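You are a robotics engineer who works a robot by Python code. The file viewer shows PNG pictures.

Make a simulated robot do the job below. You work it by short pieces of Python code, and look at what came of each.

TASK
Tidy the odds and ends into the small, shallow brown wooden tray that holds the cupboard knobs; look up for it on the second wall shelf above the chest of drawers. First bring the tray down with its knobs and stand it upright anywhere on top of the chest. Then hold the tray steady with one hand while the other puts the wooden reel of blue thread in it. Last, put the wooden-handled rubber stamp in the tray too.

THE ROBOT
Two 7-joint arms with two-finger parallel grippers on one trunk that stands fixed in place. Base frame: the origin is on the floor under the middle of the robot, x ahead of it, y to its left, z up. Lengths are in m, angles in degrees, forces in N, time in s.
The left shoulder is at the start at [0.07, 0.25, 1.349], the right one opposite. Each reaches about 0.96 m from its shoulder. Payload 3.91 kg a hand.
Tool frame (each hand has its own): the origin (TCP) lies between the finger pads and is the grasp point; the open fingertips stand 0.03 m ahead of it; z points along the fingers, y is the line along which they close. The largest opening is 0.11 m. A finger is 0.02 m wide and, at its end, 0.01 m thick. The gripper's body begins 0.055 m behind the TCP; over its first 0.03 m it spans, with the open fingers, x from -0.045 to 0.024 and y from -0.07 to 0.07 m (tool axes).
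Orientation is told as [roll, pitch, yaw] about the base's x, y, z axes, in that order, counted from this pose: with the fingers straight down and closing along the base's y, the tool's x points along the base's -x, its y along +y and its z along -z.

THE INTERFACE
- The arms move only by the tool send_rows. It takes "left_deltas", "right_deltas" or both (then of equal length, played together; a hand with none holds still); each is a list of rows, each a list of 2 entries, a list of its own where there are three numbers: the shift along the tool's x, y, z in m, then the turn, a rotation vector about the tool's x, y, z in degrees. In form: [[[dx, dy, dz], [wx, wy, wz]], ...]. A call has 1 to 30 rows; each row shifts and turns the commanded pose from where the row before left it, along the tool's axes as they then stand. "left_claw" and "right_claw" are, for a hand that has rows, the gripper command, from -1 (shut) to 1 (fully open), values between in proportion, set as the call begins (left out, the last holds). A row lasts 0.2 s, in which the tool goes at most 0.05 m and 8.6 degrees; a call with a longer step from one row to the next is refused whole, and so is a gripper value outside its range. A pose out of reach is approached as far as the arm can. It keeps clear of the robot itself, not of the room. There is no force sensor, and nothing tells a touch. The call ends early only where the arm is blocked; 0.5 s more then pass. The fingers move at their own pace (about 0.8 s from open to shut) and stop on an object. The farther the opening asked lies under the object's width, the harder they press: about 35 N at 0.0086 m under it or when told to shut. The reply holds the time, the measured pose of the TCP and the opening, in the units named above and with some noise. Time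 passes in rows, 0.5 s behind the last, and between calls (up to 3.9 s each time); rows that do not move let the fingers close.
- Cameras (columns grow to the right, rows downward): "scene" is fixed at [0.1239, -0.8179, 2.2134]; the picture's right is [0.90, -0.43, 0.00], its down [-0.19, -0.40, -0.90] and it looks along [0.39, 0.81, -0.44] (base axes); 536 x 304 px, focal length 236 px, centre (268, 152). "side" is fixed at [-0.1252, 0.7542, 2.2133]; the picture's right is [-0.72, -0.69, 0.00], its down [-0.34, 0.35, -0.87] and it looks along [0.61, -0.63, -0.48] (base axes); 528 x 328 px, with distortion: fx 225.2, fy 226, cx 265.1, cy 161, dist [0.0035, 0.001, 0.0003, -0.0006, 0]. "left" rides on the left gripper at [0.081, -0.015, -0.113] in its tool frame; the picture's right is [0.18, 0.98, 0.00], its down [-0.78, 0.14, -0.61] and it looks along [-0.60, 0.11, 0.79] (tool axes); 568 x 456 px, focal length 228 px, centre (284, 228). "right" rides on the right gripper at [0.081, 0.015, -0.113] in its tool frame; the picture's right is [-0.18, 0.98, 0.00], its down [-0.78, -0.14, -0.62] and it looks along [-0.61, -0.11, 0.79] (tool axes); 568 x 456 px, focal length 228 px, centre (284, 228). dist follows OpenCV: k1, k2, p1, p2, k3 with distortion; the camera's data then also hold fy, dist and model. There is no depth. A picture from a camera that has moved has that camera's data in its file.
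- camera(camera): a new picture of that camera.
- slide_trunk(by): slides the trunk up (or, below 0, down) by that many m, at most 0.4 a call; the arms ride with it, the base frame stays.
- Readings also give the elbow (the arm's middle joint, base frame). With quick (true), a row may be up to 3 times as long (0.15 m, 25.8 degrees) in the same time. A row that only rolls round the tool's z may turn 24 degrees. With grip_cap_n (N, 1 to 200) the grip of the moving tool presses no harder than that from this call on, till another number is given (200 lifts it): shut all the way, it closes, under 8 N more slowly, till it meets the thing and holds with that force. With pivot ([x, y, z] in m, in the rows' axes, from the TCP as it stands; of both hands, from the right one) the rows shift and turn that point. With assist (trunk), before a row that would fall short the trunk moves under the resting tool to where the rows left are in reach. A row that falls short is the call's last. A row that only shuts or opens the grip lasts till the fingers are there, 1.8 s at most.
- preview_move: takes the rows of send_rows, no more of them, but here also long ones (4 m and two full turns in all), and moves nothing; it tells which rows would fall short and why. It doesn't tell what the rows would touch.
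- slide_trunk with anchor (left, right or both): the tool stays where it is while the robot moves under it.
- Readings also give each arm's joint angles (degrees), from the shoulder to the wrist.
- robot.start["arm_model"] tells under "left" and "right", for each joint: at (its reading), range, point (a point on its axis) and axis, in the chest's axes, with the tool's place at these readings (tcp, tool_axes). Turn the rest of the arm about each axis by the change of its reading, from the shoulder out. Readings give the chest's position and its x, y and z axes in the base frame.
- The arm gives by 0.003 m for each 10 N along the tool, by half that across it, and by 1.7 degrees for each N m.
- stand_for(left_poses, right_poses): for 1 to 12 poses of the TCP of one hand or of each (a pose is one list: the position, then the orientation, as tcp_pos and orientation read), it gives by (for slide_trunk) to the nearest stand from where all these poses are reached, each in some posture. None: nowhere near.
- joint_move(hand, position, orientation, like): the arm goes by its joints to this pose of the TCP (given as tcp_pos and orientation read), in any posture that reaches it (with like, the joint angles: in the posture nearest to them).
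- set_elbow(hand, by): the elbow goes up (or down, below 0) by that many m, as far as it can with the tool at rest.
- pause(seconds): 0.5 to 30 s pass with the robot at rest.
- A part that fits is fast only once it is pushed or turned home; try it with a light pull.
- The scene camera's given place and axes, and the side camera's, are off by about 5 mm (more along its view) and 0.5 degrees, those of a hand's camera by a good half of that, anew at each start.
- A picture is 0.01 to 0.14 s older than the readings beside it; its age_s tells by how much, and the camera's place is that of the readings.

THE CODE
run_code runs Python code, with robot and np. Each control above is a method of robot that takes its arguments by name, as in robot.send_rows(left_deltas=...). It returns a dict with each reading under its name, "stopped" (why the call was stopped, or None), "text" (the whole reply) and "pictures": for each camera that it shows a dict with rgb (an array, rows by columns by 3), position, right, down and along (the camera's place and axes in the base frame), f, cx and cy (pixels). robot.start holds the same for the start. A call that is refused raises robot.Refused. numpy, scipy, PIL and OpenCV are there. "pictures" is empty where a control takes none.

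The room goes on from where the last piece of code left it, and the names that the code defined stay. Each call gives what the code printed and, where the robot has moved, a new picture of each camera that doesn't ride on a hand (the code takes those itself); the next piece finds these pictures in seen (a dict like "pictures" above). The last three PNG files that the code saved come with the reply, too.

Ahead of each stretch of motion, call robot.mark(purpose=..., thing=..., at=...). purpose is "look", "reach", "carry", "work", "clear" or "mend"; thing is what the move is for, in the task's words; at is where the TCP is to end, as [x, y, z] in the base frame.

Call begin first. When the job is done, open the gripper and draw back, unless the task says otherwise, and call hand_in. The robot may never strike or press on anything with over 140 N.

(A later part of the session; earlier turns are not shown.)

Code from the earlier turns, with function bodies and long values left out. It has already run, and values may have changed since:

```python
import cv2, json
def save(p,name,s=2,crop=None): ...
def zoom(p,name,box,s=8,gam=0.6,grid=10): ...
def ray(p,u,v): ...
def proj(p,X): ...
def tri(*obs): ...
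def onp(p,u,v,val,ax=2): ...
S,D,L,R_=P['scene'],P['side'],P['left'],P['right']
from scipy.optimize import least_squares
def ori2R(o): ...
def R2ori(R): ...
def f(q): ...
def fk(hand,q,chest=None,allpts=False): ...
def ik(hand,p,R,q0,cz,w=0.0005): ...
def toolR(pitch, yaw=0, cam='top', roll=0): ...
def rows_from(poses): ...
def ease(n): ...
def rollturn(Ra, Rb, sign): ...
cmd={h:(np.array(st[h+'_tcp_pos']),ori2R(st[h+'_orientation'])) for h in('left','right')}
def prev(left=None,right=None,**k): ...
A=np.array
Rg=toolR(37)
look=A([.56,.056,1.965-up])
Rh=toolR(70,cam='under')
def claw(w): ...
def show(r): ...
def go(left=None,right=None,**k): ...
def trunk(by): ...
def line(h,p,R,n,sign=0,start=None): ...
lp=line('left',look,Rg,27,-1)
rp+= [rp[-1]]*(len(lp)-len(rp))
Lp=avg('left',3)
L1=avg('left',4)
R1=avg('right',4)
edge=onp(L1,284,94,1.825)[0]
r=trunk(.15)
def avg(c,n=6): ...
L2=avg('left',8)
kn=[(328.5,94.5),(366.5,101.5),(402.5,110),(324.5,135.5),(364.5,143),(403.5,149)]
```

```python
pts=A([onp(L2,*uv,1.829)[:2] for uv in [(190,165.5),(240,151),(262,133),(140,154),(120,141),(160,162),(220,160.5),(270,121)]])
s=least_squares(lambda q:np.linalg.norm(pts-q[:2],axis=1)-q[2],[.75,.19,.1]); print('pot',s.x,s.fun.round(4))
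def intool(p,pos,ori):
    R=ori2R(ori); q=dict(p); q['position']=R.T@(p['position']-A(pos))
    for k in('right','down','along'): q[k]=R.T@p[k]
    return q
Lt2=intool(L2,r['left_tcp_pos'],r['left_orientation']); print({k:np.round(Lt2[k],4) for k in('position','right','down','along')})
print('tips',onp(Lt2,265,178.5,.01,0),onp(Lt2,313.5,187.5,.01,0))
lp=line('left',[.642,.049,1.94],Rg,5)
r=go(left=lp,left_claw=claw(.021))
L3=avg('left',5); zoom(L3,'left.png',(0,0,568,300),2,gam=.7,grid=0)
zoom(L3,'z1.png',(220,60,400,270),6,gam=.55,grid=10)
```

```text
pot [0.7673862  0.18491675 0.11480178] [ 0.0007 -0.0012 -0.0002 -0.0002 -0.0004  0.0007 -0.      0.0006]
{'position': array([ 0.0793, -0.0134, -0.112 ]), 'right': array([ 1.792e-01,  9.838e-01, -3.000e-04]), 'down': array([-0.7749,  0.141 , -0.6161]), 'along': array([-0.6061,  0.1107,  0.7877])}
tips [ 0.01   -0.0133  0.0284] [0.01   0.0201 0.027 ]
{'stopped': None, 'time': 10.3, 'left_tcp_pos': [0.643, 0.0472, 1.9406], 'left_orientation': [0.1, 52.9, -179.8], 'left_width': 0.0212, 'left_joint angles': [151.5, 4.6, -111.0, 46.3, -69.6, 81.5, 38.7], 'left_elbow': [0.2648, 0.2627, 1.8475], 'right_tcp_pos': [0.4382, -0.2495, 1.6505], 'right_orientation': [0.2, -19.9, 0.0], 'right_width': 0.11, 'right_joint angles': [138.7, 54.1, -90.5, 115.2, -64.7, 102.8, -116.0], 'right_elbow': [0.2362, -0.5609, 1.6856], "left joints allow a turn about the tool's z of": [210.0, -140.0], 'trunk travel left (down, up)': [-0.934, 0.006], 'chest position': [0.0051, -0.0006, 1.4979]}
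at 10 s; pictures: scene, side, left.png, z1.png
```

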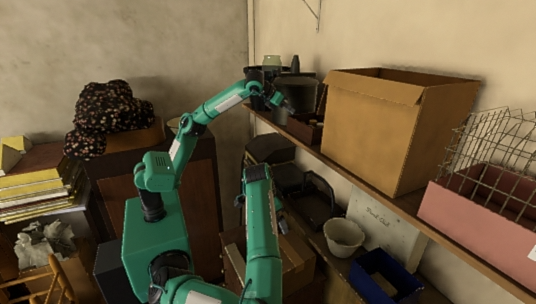

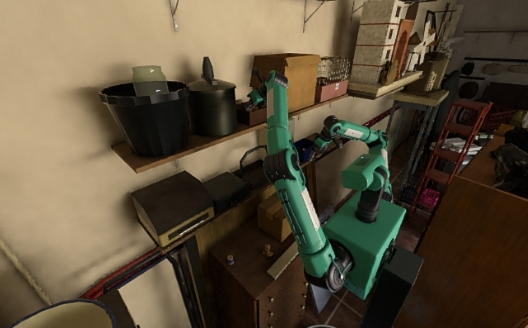

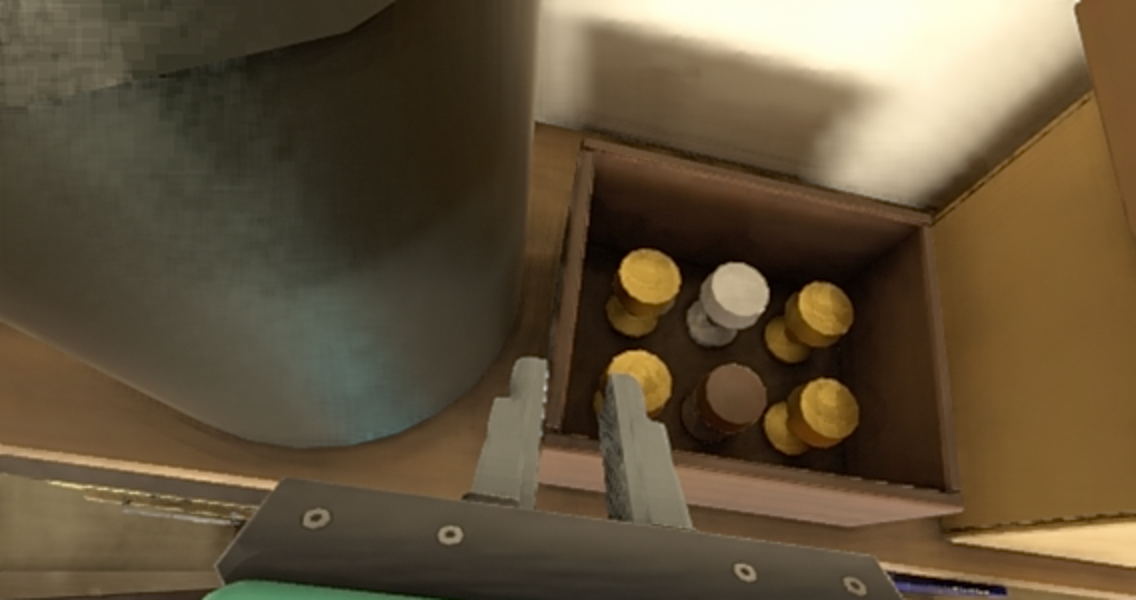

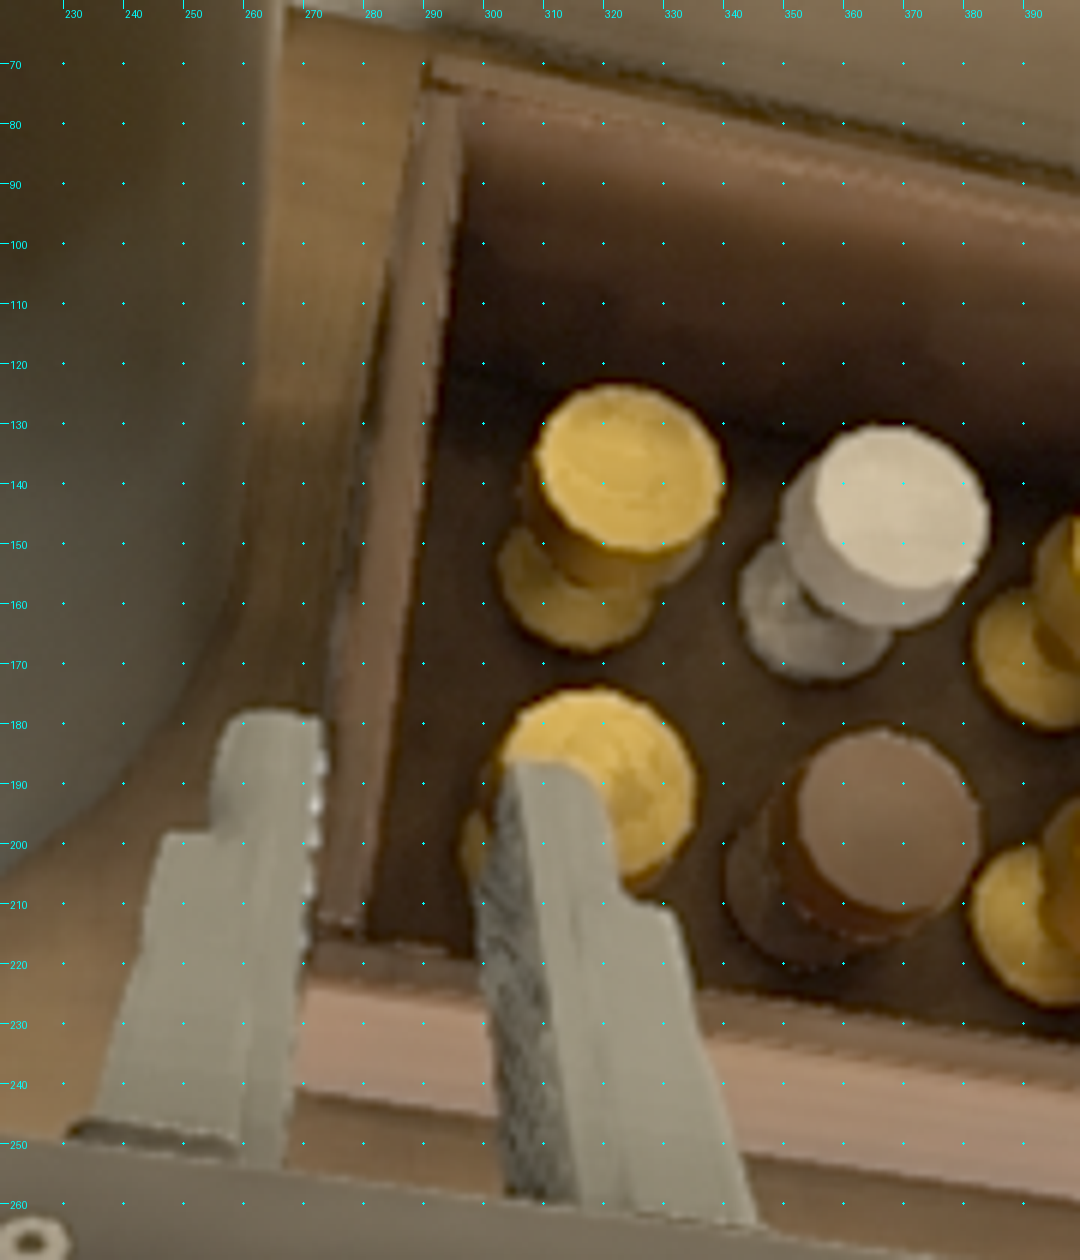

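```python
MOUNT={'left':A([.081,-.015,-.113]),'right':A([.081,.015,-.113])}
Rn=ori2R(r['left_orientation'])
print('tcp by camera',L3['position']-Rn@MOUNT['left'],'read',r['left_tcp_pos'],'cmd',cmd['left'][0])
print('BLt outer',tri((L2,300.5,34.5),(L3,291,68.5)))
print('FL inner',tri((L2,294,145.5),(L3,280.5,215.5)))
print('FRt',tri((L2,456.5,182.5),(L3,480.5,255)))
print('FRb',tri((L2,413,205),(L3,425,263),(L1,552,136)))
print('BRt',tri((L2,446.5,70),(L3,467,107)))
print('knob tops',tri((L2,328.5,94.5),(L3,324.5,137.5)),tri((L2,366.5,101.5),(L3,370,144)),tri((L2,364.5,143),(L3,367.5,196)))
for uv in [(280.5,213),(272.5,213),(287,170),(277.5,170),(296.5,85),(289,85)]: print(uv,onp(L3,*uv,1.899))
# fingertips' inner upper corners in the same camera frame
ztip=cmd['left'][0][2]-.03*np.sin(np.radians(37))+.01*np.cos(np.radians(37))
print('tips',ztip,onp(L3,273.5,179,ztip),onp(L3,305,186,ztip))
```

```text
tcp by camera [0.64349892 0.04504687 1.93774909] read [0.643, 0.0472, 1.9406] cmd [0.642 0.049 1.94 ]
BLt outer (array([0.812 , 0.0508, 1.8965]), [0.0003, 0.0003])
FL inner (array([0.659 , 0.0443, 1.8997]), [0.0002, 0.0002])
FRt (array([ 0.6504, -0.1336,  1.8998]), [0.0007, 0.0007])
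FRb (array([ 0.6508, -0.1367,  1.8296]), [0.0003, 0.0, 0.0004])
BRt (array([ 0.8065, -0.1364,  1.9008]), [0.0005, 0.0005])
knob tops (array([0.7606, 0.005 , 1.8716]), [0.0001, 0.0001]) (array([ 0.7655, -0.0468,  1.8689]), [0.0, 0.0]) (array([ 0.7053, -0.0465,  1.8656]), [0.0002, 0.0002])
(280.5, 213) [0.6613 0.0443 1.899 ]
(272.5, 213) [0.6603 0.0506 1.899 ]
(287, 170) [0.7001 0.0431 1.899 ]
(277.5, 170) [0.6986 0.0511 1.899 ]
(296.5, 85) [0.7906 0.0435 1.899 ]
(289, 85) [0.7887 0.0505 1.899 ]
tips 1.9299319044059113 [0.674  0.0546 1.9299] [0.6727 0.0326 1.9299]
at 10 s; pictures: none, as the robot has not moved
```

```python
p0=cmd['left'][0]; pg=A([.70,.053,1.8865])
lp=[(p0+(pg-p0)*A([s_,min(1,s_*3),s_]),Rg) for s_ in ease(6)[1:]]
r=go(left=lp)
L4=avg('left',3); zoom(L4,'z1.png',(180,80,520,340),4,gam=.6,grid=20)
err=np.linalg.norm(A(r['left_tcp_pos'])-pg); print(err)
if r['stopped'] is None and err<.005:
    r=go(left=[cmd['left']],left_claw=-1)
    L5=avg('left',3); zoom(L5,'z2.png',(180,80,520,340),4,gam=.6,grid=20)
```

```text
{'stopped': None, 'time': 12.7, 'left_tcp_pos': [0.7, 0.0532, 1.886], 'left_orientation': [0.1, 52.9, -179.8], 'left_width': 0.0212, 'left_joint angles': [146.6, 5.8, -114.0, 49.4, -71.4, 74.7, 40.4], 'left_elbow': [0.2951, 0.2709, 1.8306], 'right_tcp_pos': [0.4384, -0.248, 1.6517], 'right_orientation': [0.2, -19.9, 0.1], 'right_width': 0.11, 'right_joint angles': [138.6, 54.1, -90.6, 115.3, -64.8, 102.7, -116.0], 'right_elbow': [0.2359, -0.5623, 1.6877], "left joints allow a turn about the tool's z of": [210.0, -140.0], 'trunk travel left (down, up)': [-0.934, 0.006], 'chest position': [0.004, -0.0002, 1.4977]}
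0.0005385164807136049
{'stopped': None, 'time': 13.7, 'left_tcp_pos': [0.6996, 0.0531, 1.8862], 'left_orientation': [0.0, 53.0, 179.9], 'left_width': 0.0075, 'left_joint angles': [146.7, 5.9, -114.0, 49.5, -71.4, 74.6, 40.3], 'left_elbow': [0.2947, 0.2713, 1.8284], 'right_tcp_pos': [0.4385, -0.2484, 1.6517], 'right_orientation': [0.2, -19.9, 0.1], 'right_width': 0.11, 'right_joint angles': [138.6, 54.1, -90.6, 115.3, -64.8, 102.7, -116.0], 'right_elbow': [0.2359, -0.5623, 1.6877], "left joints allow a turn about the tool's z of": [210.0, -140.0], 'trunk travel left (down, up)': [-0.934, 0.006], 'chest position': [0.004, -0.0006, 1.4977]}
at 14 s; pictures: scene, side, z1.png, z2.png
```

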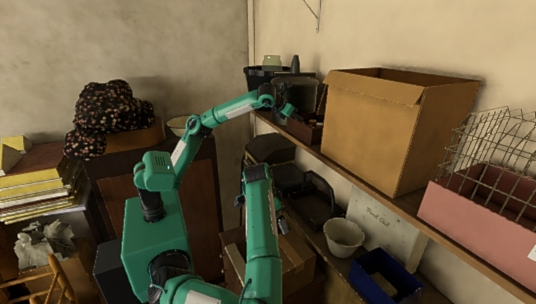

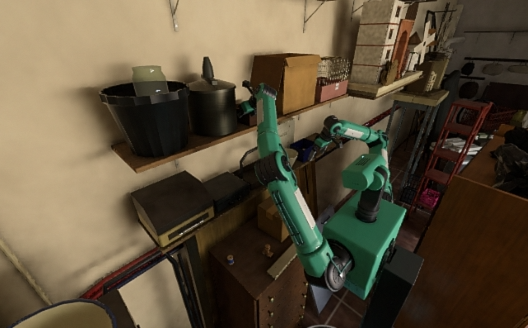

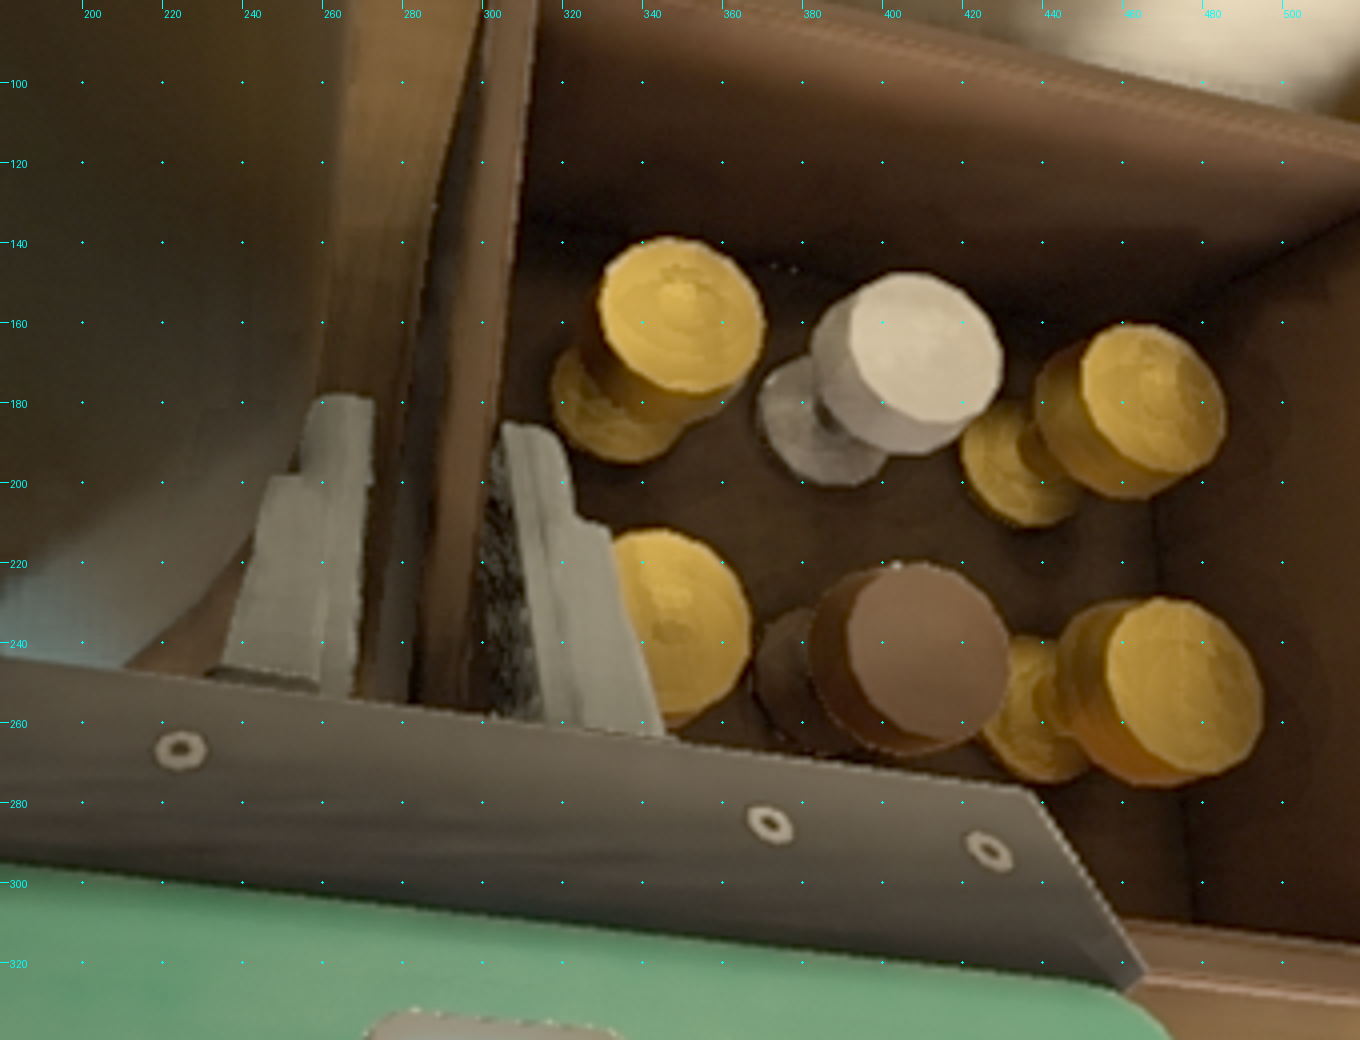

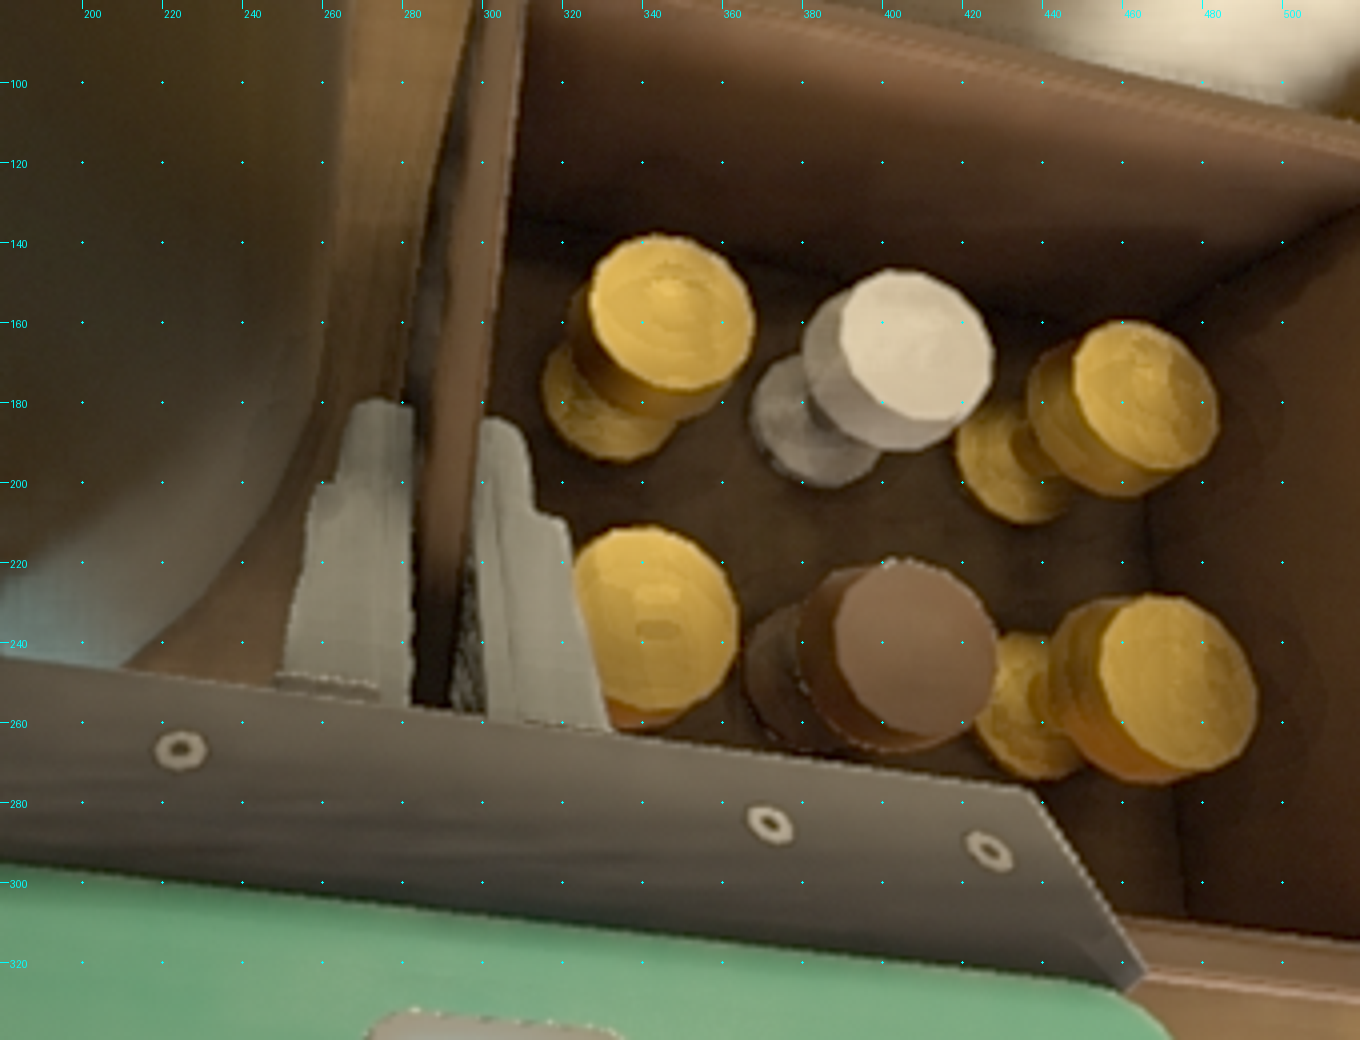

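```python
robot.mark(purpose='carry',thing='brown wooden tray with the cupboard knobs',at=[.61,.235,1.142])
lp=line('left',pg+[-.004,0,.022],Rg,4)
r=go(left=lp)
L6=avg('left',3); zoom(L6,'z1.png',(180,40,568,340),3,gam=.6,grid=20); zoom(L5,'z2.png',(180,40,568,340),3,gam=.6,grid=20)
S2=avg('scene',5); zoom(S2,'z3.png',(260,80,350,170),10)
```

```text
{'stopped': None, 'time': 15.1, 'left_tcp_pos': [0.6967, 0.0527, 1.9092], 'left_orientation': [-0.5, 52.6, 179.6], 'left_width': 0.0075, 'left_joint angles': [146.8, 3.7, -112.9, 43.4, -70.5, 77.7, 36.6], 'left_elbow': [0.2967, 0.2548, 1.8306], 'right_tcp_pos': [0.4393, -0.2505, 1.6516], 'right_orientation': [0.2, -19.9, 0.1], 'right_width': 0.11, 'right_joint angles': [138.7, 54.1, -90.5, 115.4, -64.7, 102.8, -115.9], 'right_elbow': [0.2359, -0.5623, 1.6877], "left joints allow a turn about the tool's z of": [210.0, -140.0], 'trunk travel left (down, up)': [-0.934, 0.006], 'chest position': [0.0063, -0.0026, 1.4993]}
at 15 s; pictures: scene, side, z1.png, z2.png, z3.png
```

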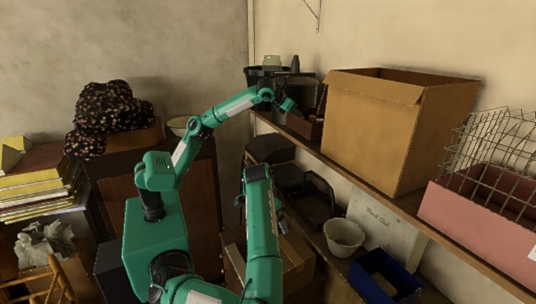

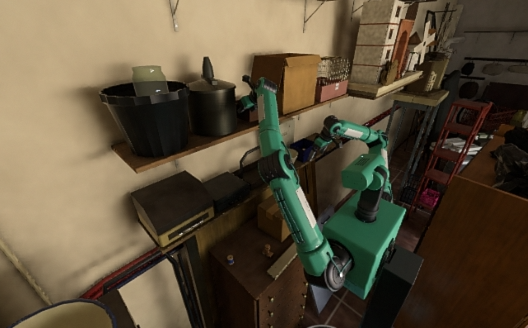

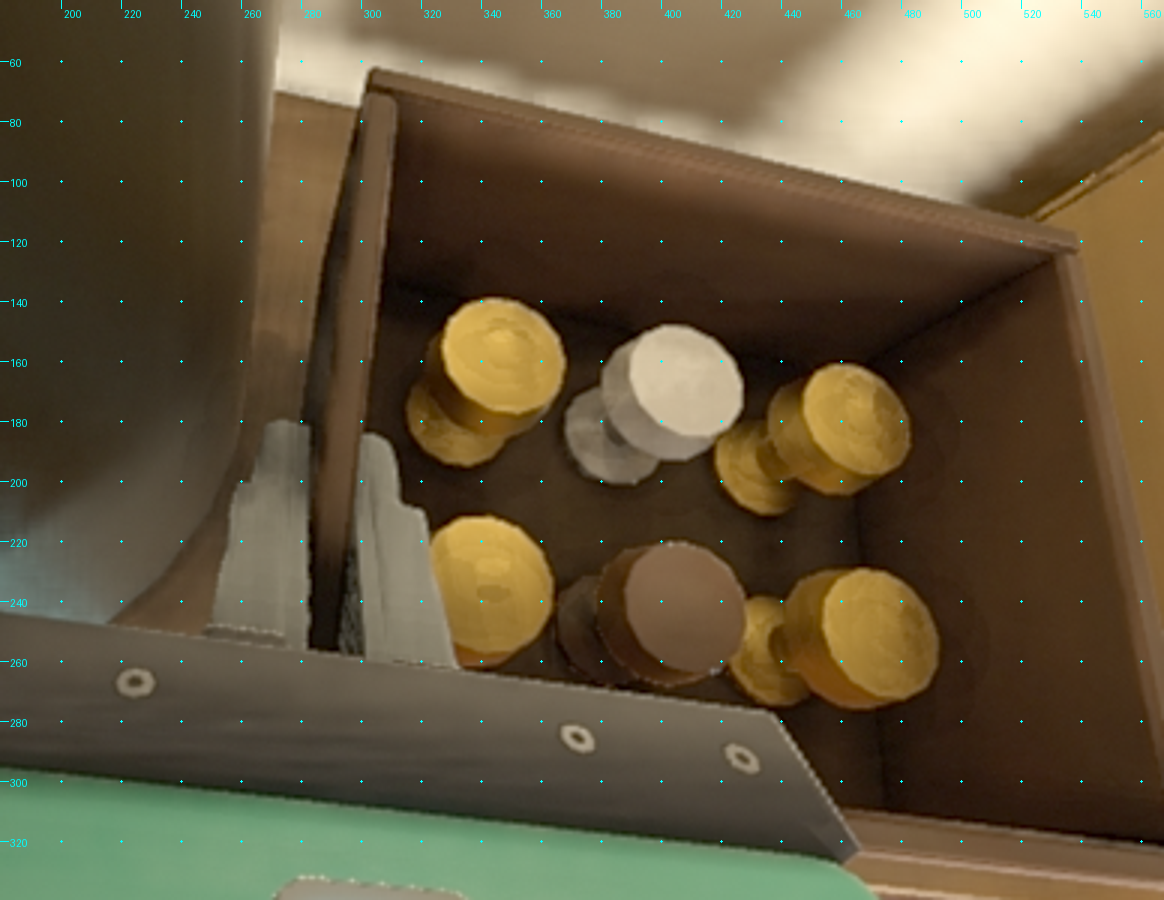

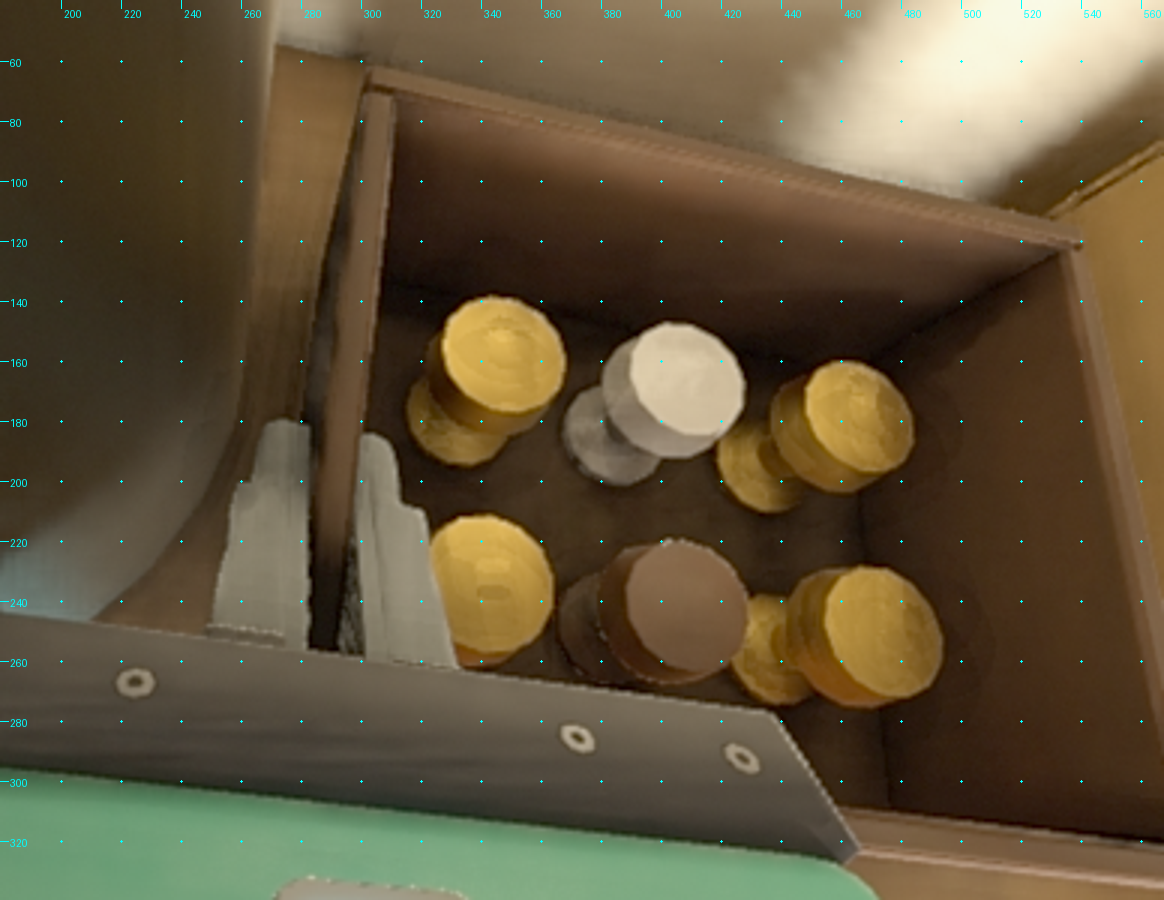

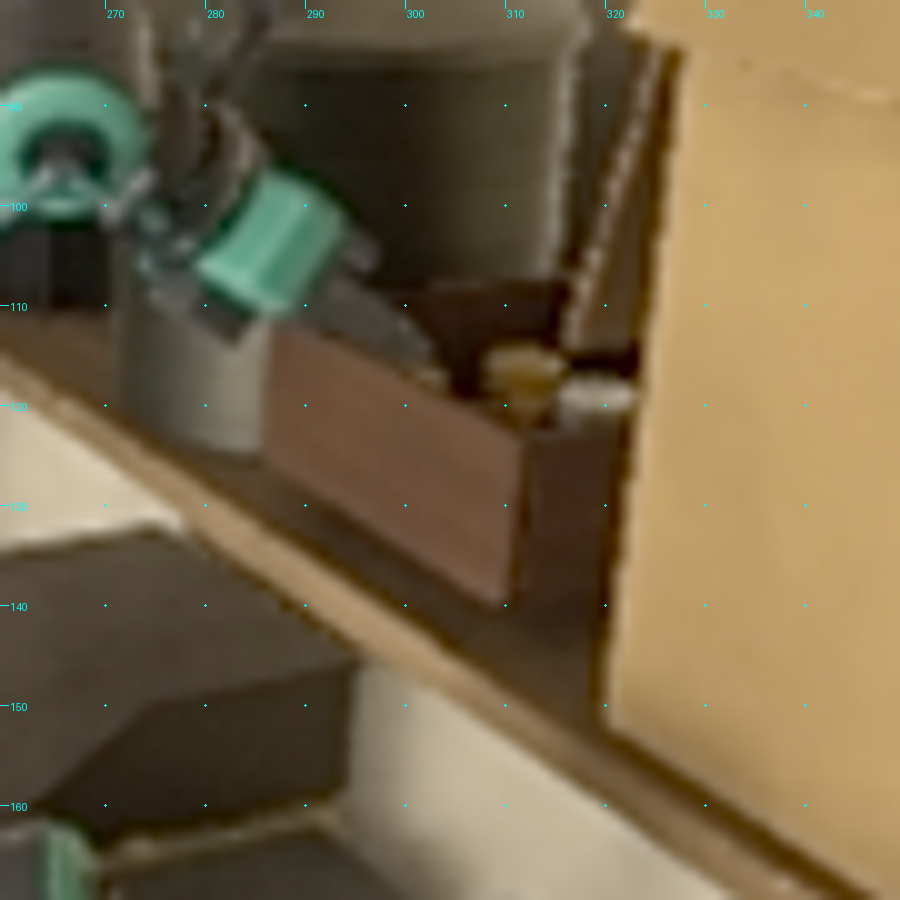

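```python
zoom(L,'z1.png',(205,55,305,160),10,gam=.6,grid=5)
zoom(R_,'z2.png',(370,0,520,100),9,gam=.6,grid=10)
R2=avg('right',4)
im=np.concatenate([R1['rgb'][:280],R2['rgb'][:280]],0); zoom({'rgb':im},'z3.png',(0,0,568,560),2,gam=.6,grid=0)
for uv in [(221,66.5),(232.5,66.5),(235,95),(224,95)]: print(uv,onp(L,*uv,1.105))
for uv in [(389.5,42),(407,35.5)]: print(uv,onp(R_,*uv,1.105))
```

```text
(221, 66.5) [0.4562 0.0852 1.105 ]
(232.5, 66.5) [0.451  0.1141 1.105 ]
(235, 95) [0.5138 0.1234 1.105 ]
(224, 95) [0.5191 0.0939 1.105 ]
(389.5, 42) [0.5256 0.0853 1.105 ]
(407, 35.5) [0.5219 0.1149 1.105 ]
at 15 s; pictures: z1.png, z2.png, z3.png
```

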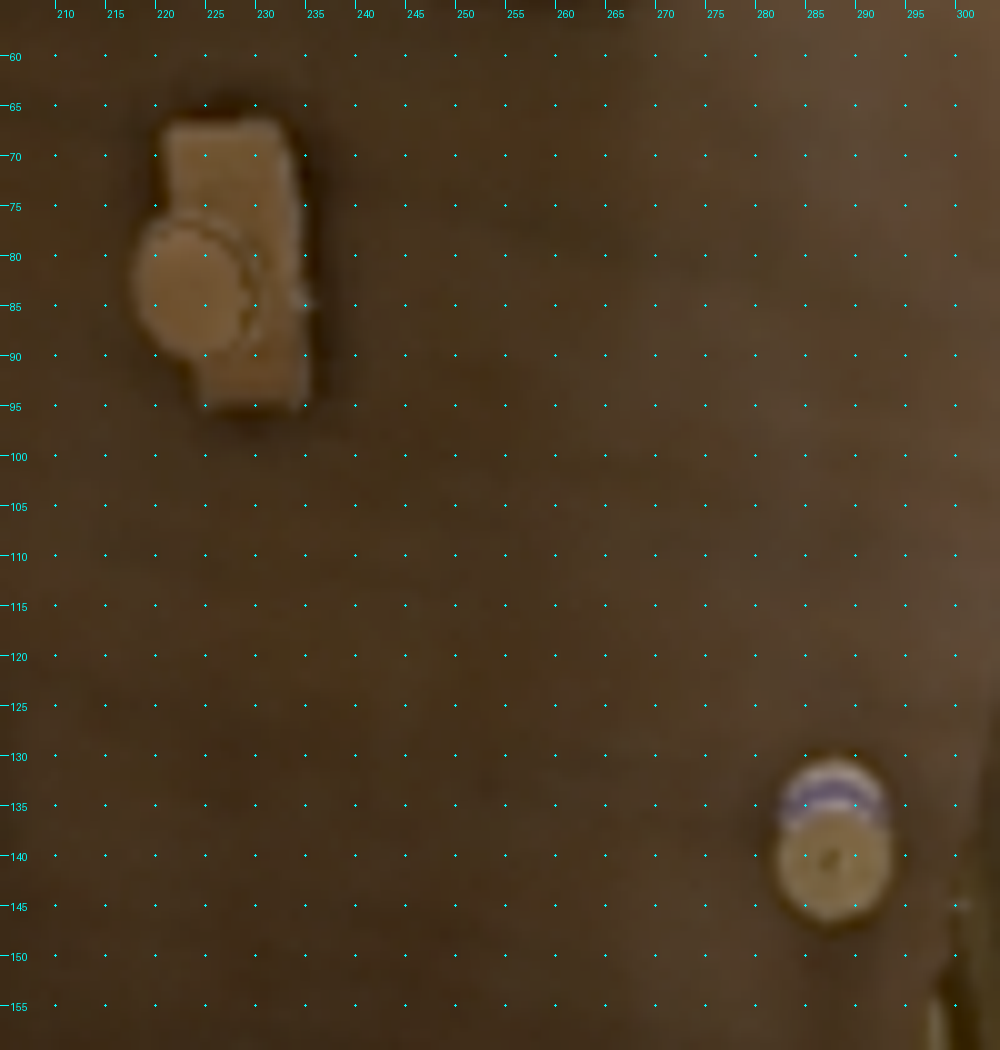

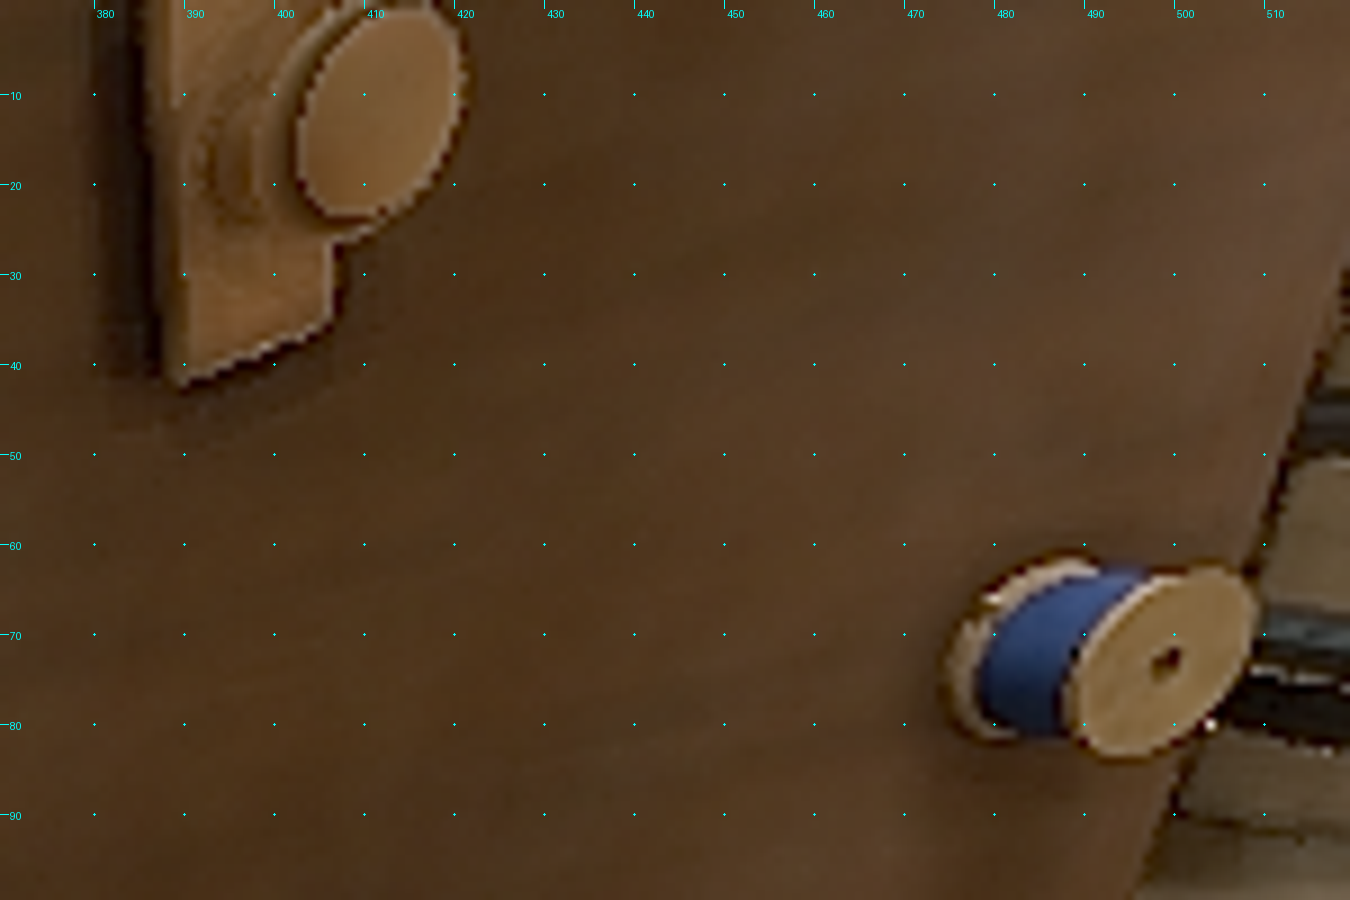

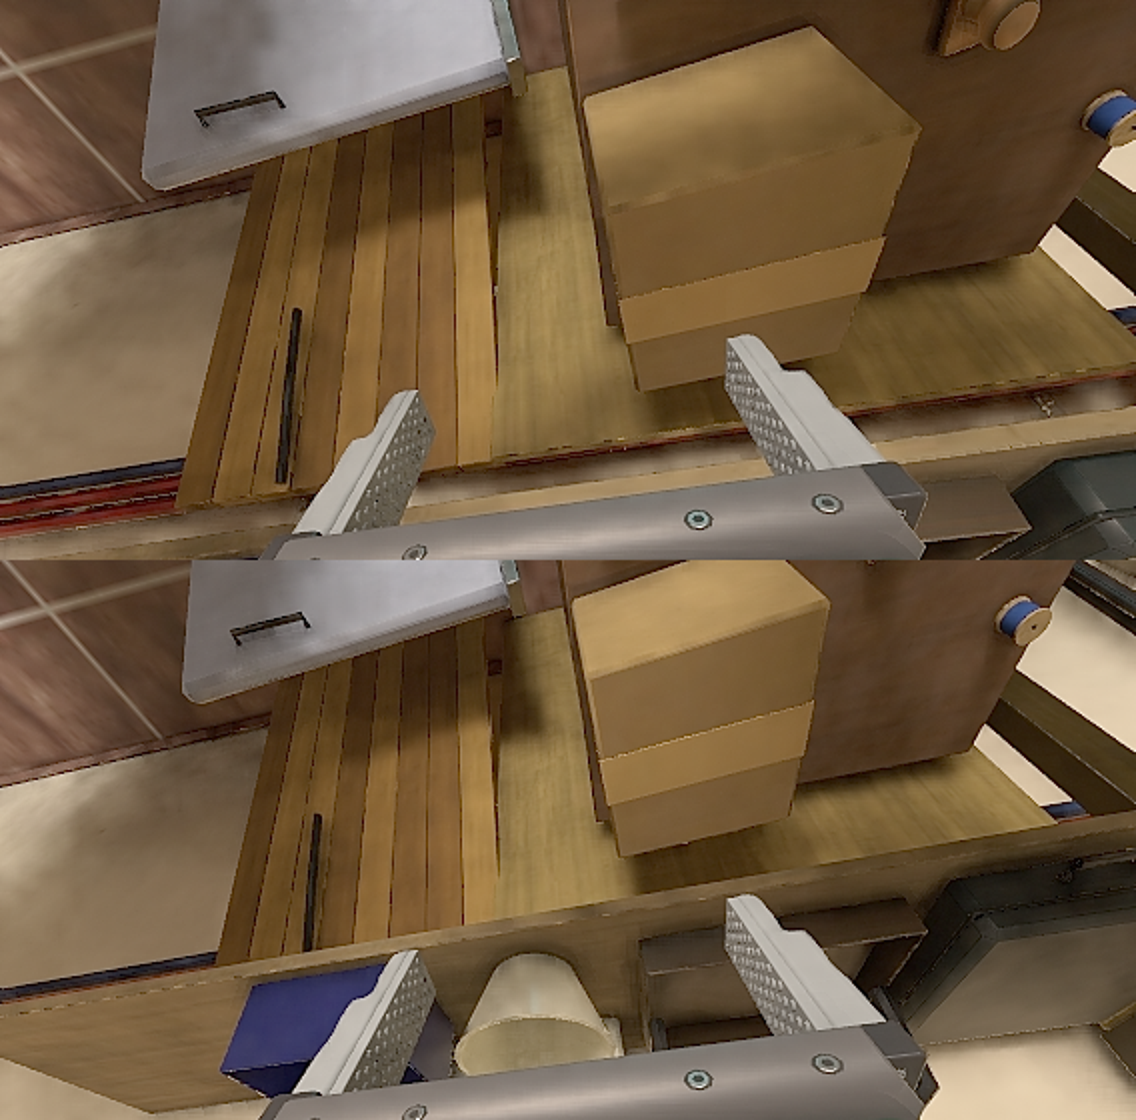

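```python
def rounded(pts,rad=.05,N=40):
    pts=[A(p,float) for p in pts]; out=[pts[0]]
    rads=rad if hasattr(rad,'__len__') else [rad]*(len(pts)-2)
    for i in range(1,len(pts)-1):
        a,b,c=pts[i-1:i+2]; la,lc=np.linalg.norm(b-a),np.linalg.norm(c-b)
        ra=min(rads[i-1],la*(.5 if i>1 else .95)); rc=min(rads[i-1],lc*(.5 if i<len(pts)-2 else .95))
        s0=b+(a-b)/la*ra; s1=b+(c-b)/lc*rc
        for t in np.linspace(0,1,N): out.append((1-t)**2*s0+2*t*(1-t)*b+t*t*s1)
    out.append(pts[-1]); out=A(out)
    d=np.r_[0,np.cumsum(np.linalg.norm(np.diff(out,axis=0),axis=1))]
    return (lambda s: A([np.interp(s*d[-1],d,out[:,k]) for k in range(3)])),d[-1]
def path(h,pts,R,n,rad=.05,rs=(0,1),sign=0):
    f_,ln=rounded([cmd[h][0]]+list(pts),rad); g=rollturn(cmd[h][1],R,sign)
    def w(s):
        t=np.clip((s-rs[0])/(rs[1]-rs[0]),0,1); return t
    return [(f_(s_),g(w(s_))) for s_ in ease(n)[1:]]
lp=path('left',[(.48,.053,1.915),(.48,.21,1.77)],Rg,16,rad=.06)
for p,_ in lp: print(p.round(3))
t=prev(left=lp); print(t)
assert t.startswith('every')
r=go(left=lp)
assert r['stopped'] is None
L7=avg('left',2); print('tray drift px',cv2.phaseCorrelate(L6['rgb'][140:280,380:500,0],L7['rgb'][140:280,380:500,0])[0])
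r=trunk(-.25)
L8=avg('left',3); zoom(L8,'z1.png',(0,0,568,456),2,gam=.7,grid=0)
```

```text
[0.687 0.053 1.909]
[0.669 0.053 1.909]
[0.64  0.053 1.91 ]
[0.61  0.053 1.911]
[0.581 0.053 1.912]
[0.551 0.053 1.913]
[0.522 0.054 1.913]
[0.496 0.063 1.905]
[0.482 0.082 1.888]
[0.48  0.104 1.868]
[0.48  0.125 1.848]
[0.48  0.147 1.828]
[0.48  0.169 1.808]
[0.48  0.19  1.789]
[0.48  0.204 1.776]
[0.48 0.21 1.77]
every row is in reach
{'stopped': None, 'time': 19.5, 'left_tcp_pos': [0.4793, 0.2105, 1.7701], 'left_orientation': [0.3, 52.6, -179.8], 'left_width': 0.0075, 'left_joint angles': [150.2, 48.0, -94.0, 112.1, -84.8, 89.4, 63.9], 'left_elbow': [0.214, 0.5363, 1.7452], 'right_tcp_pos': [0.4377, -0.2482, 1.6514], 'right_orientation': [0.1, -19.9, 0.1], 'right_width': 0.11, 'right_joint angles': [138.6, 54.2, -90.6, 115.3, -64.8, 102.7, -116.1], 'right_elbow': [0.2373, -0.5624, 1.6856], "left joints allow a turn about the tool's z of": [230.0, -110.0], 'trunk travel left (down, up)': [-0.934, 0.006], 'chest position': [0.0048, 0.0006, 1.4992]}
tray drift px (-0.09457794627248717, 0.22831581535473333)
{'stopped': None, 'time': 23.3, 'left_tcp_pos': [0.4773, 0.2102, 1.5224], 'left_orientation': [0.3, 52.6, -179.8], 'left_width': 0.0075, 'left_joint angles': [150.3, 48.1, -94.3, 112.2, -84.9, 89.2, 64.1], 'left_elbow': [0.2135, 0.5341, 1.4977], 'right_tcp_pos': [0.4383, -0.249, 1.4018], 'right_orientation': [0.2, -20.0, 0.0], 'right_width': 0.11, 'right_joint angles': [138.2, 54.3, -90.4, 115.5, -65.1, 102.7, -116.0], 'right_elbow': [0.2368, -0.5631, 1.4385], 'trunk travel left (down, up)': [-0.684, 0.256], 'chest position': [0.0035, -0.0003, 1.2524]}
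at 23 s; pictures: scene, side, z1.png
```

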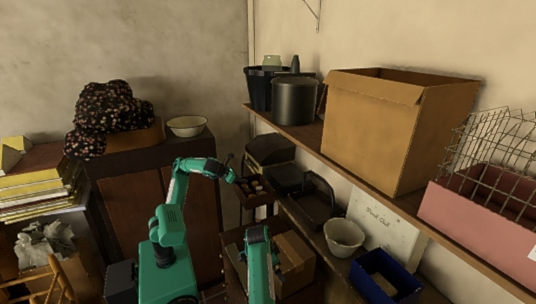

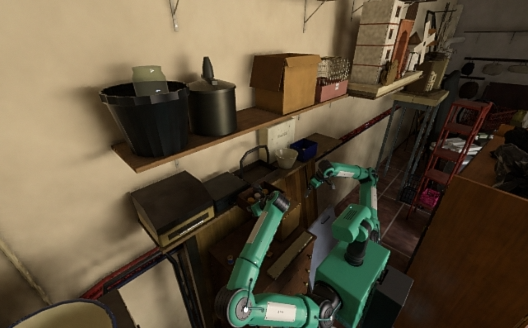

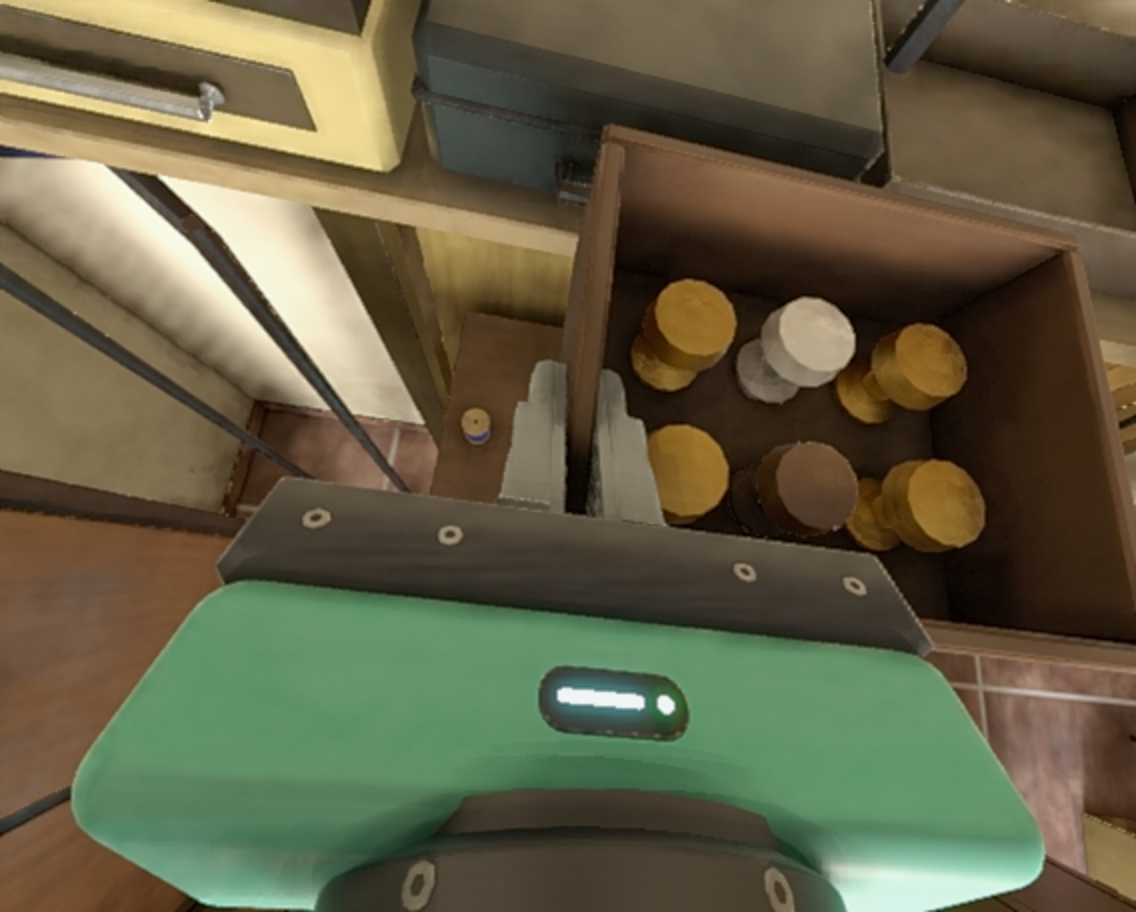

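```python
R3=avg('right',4); L8=avg('left',5)
zoom(R3,'z1.png',(250,0,568,260),4,gam=.6,grid=10)
zoom(L8,'z2.png',(200,140,290,250),9,gam=.6,grid=5)
zoom(R1,'z3.png',(380,0,568,190),6,gam=.6,grid=10)
print('shelf edge',onp(L8,100,84,1.418),onp(L8,280,113,1.418))
```

```text
shelf edge [0.6362 0.4207 1.418 ] [0.6454 0.217  1.418 ]
at 23 s; pictures: z1.png, z2.png, z3.png
```

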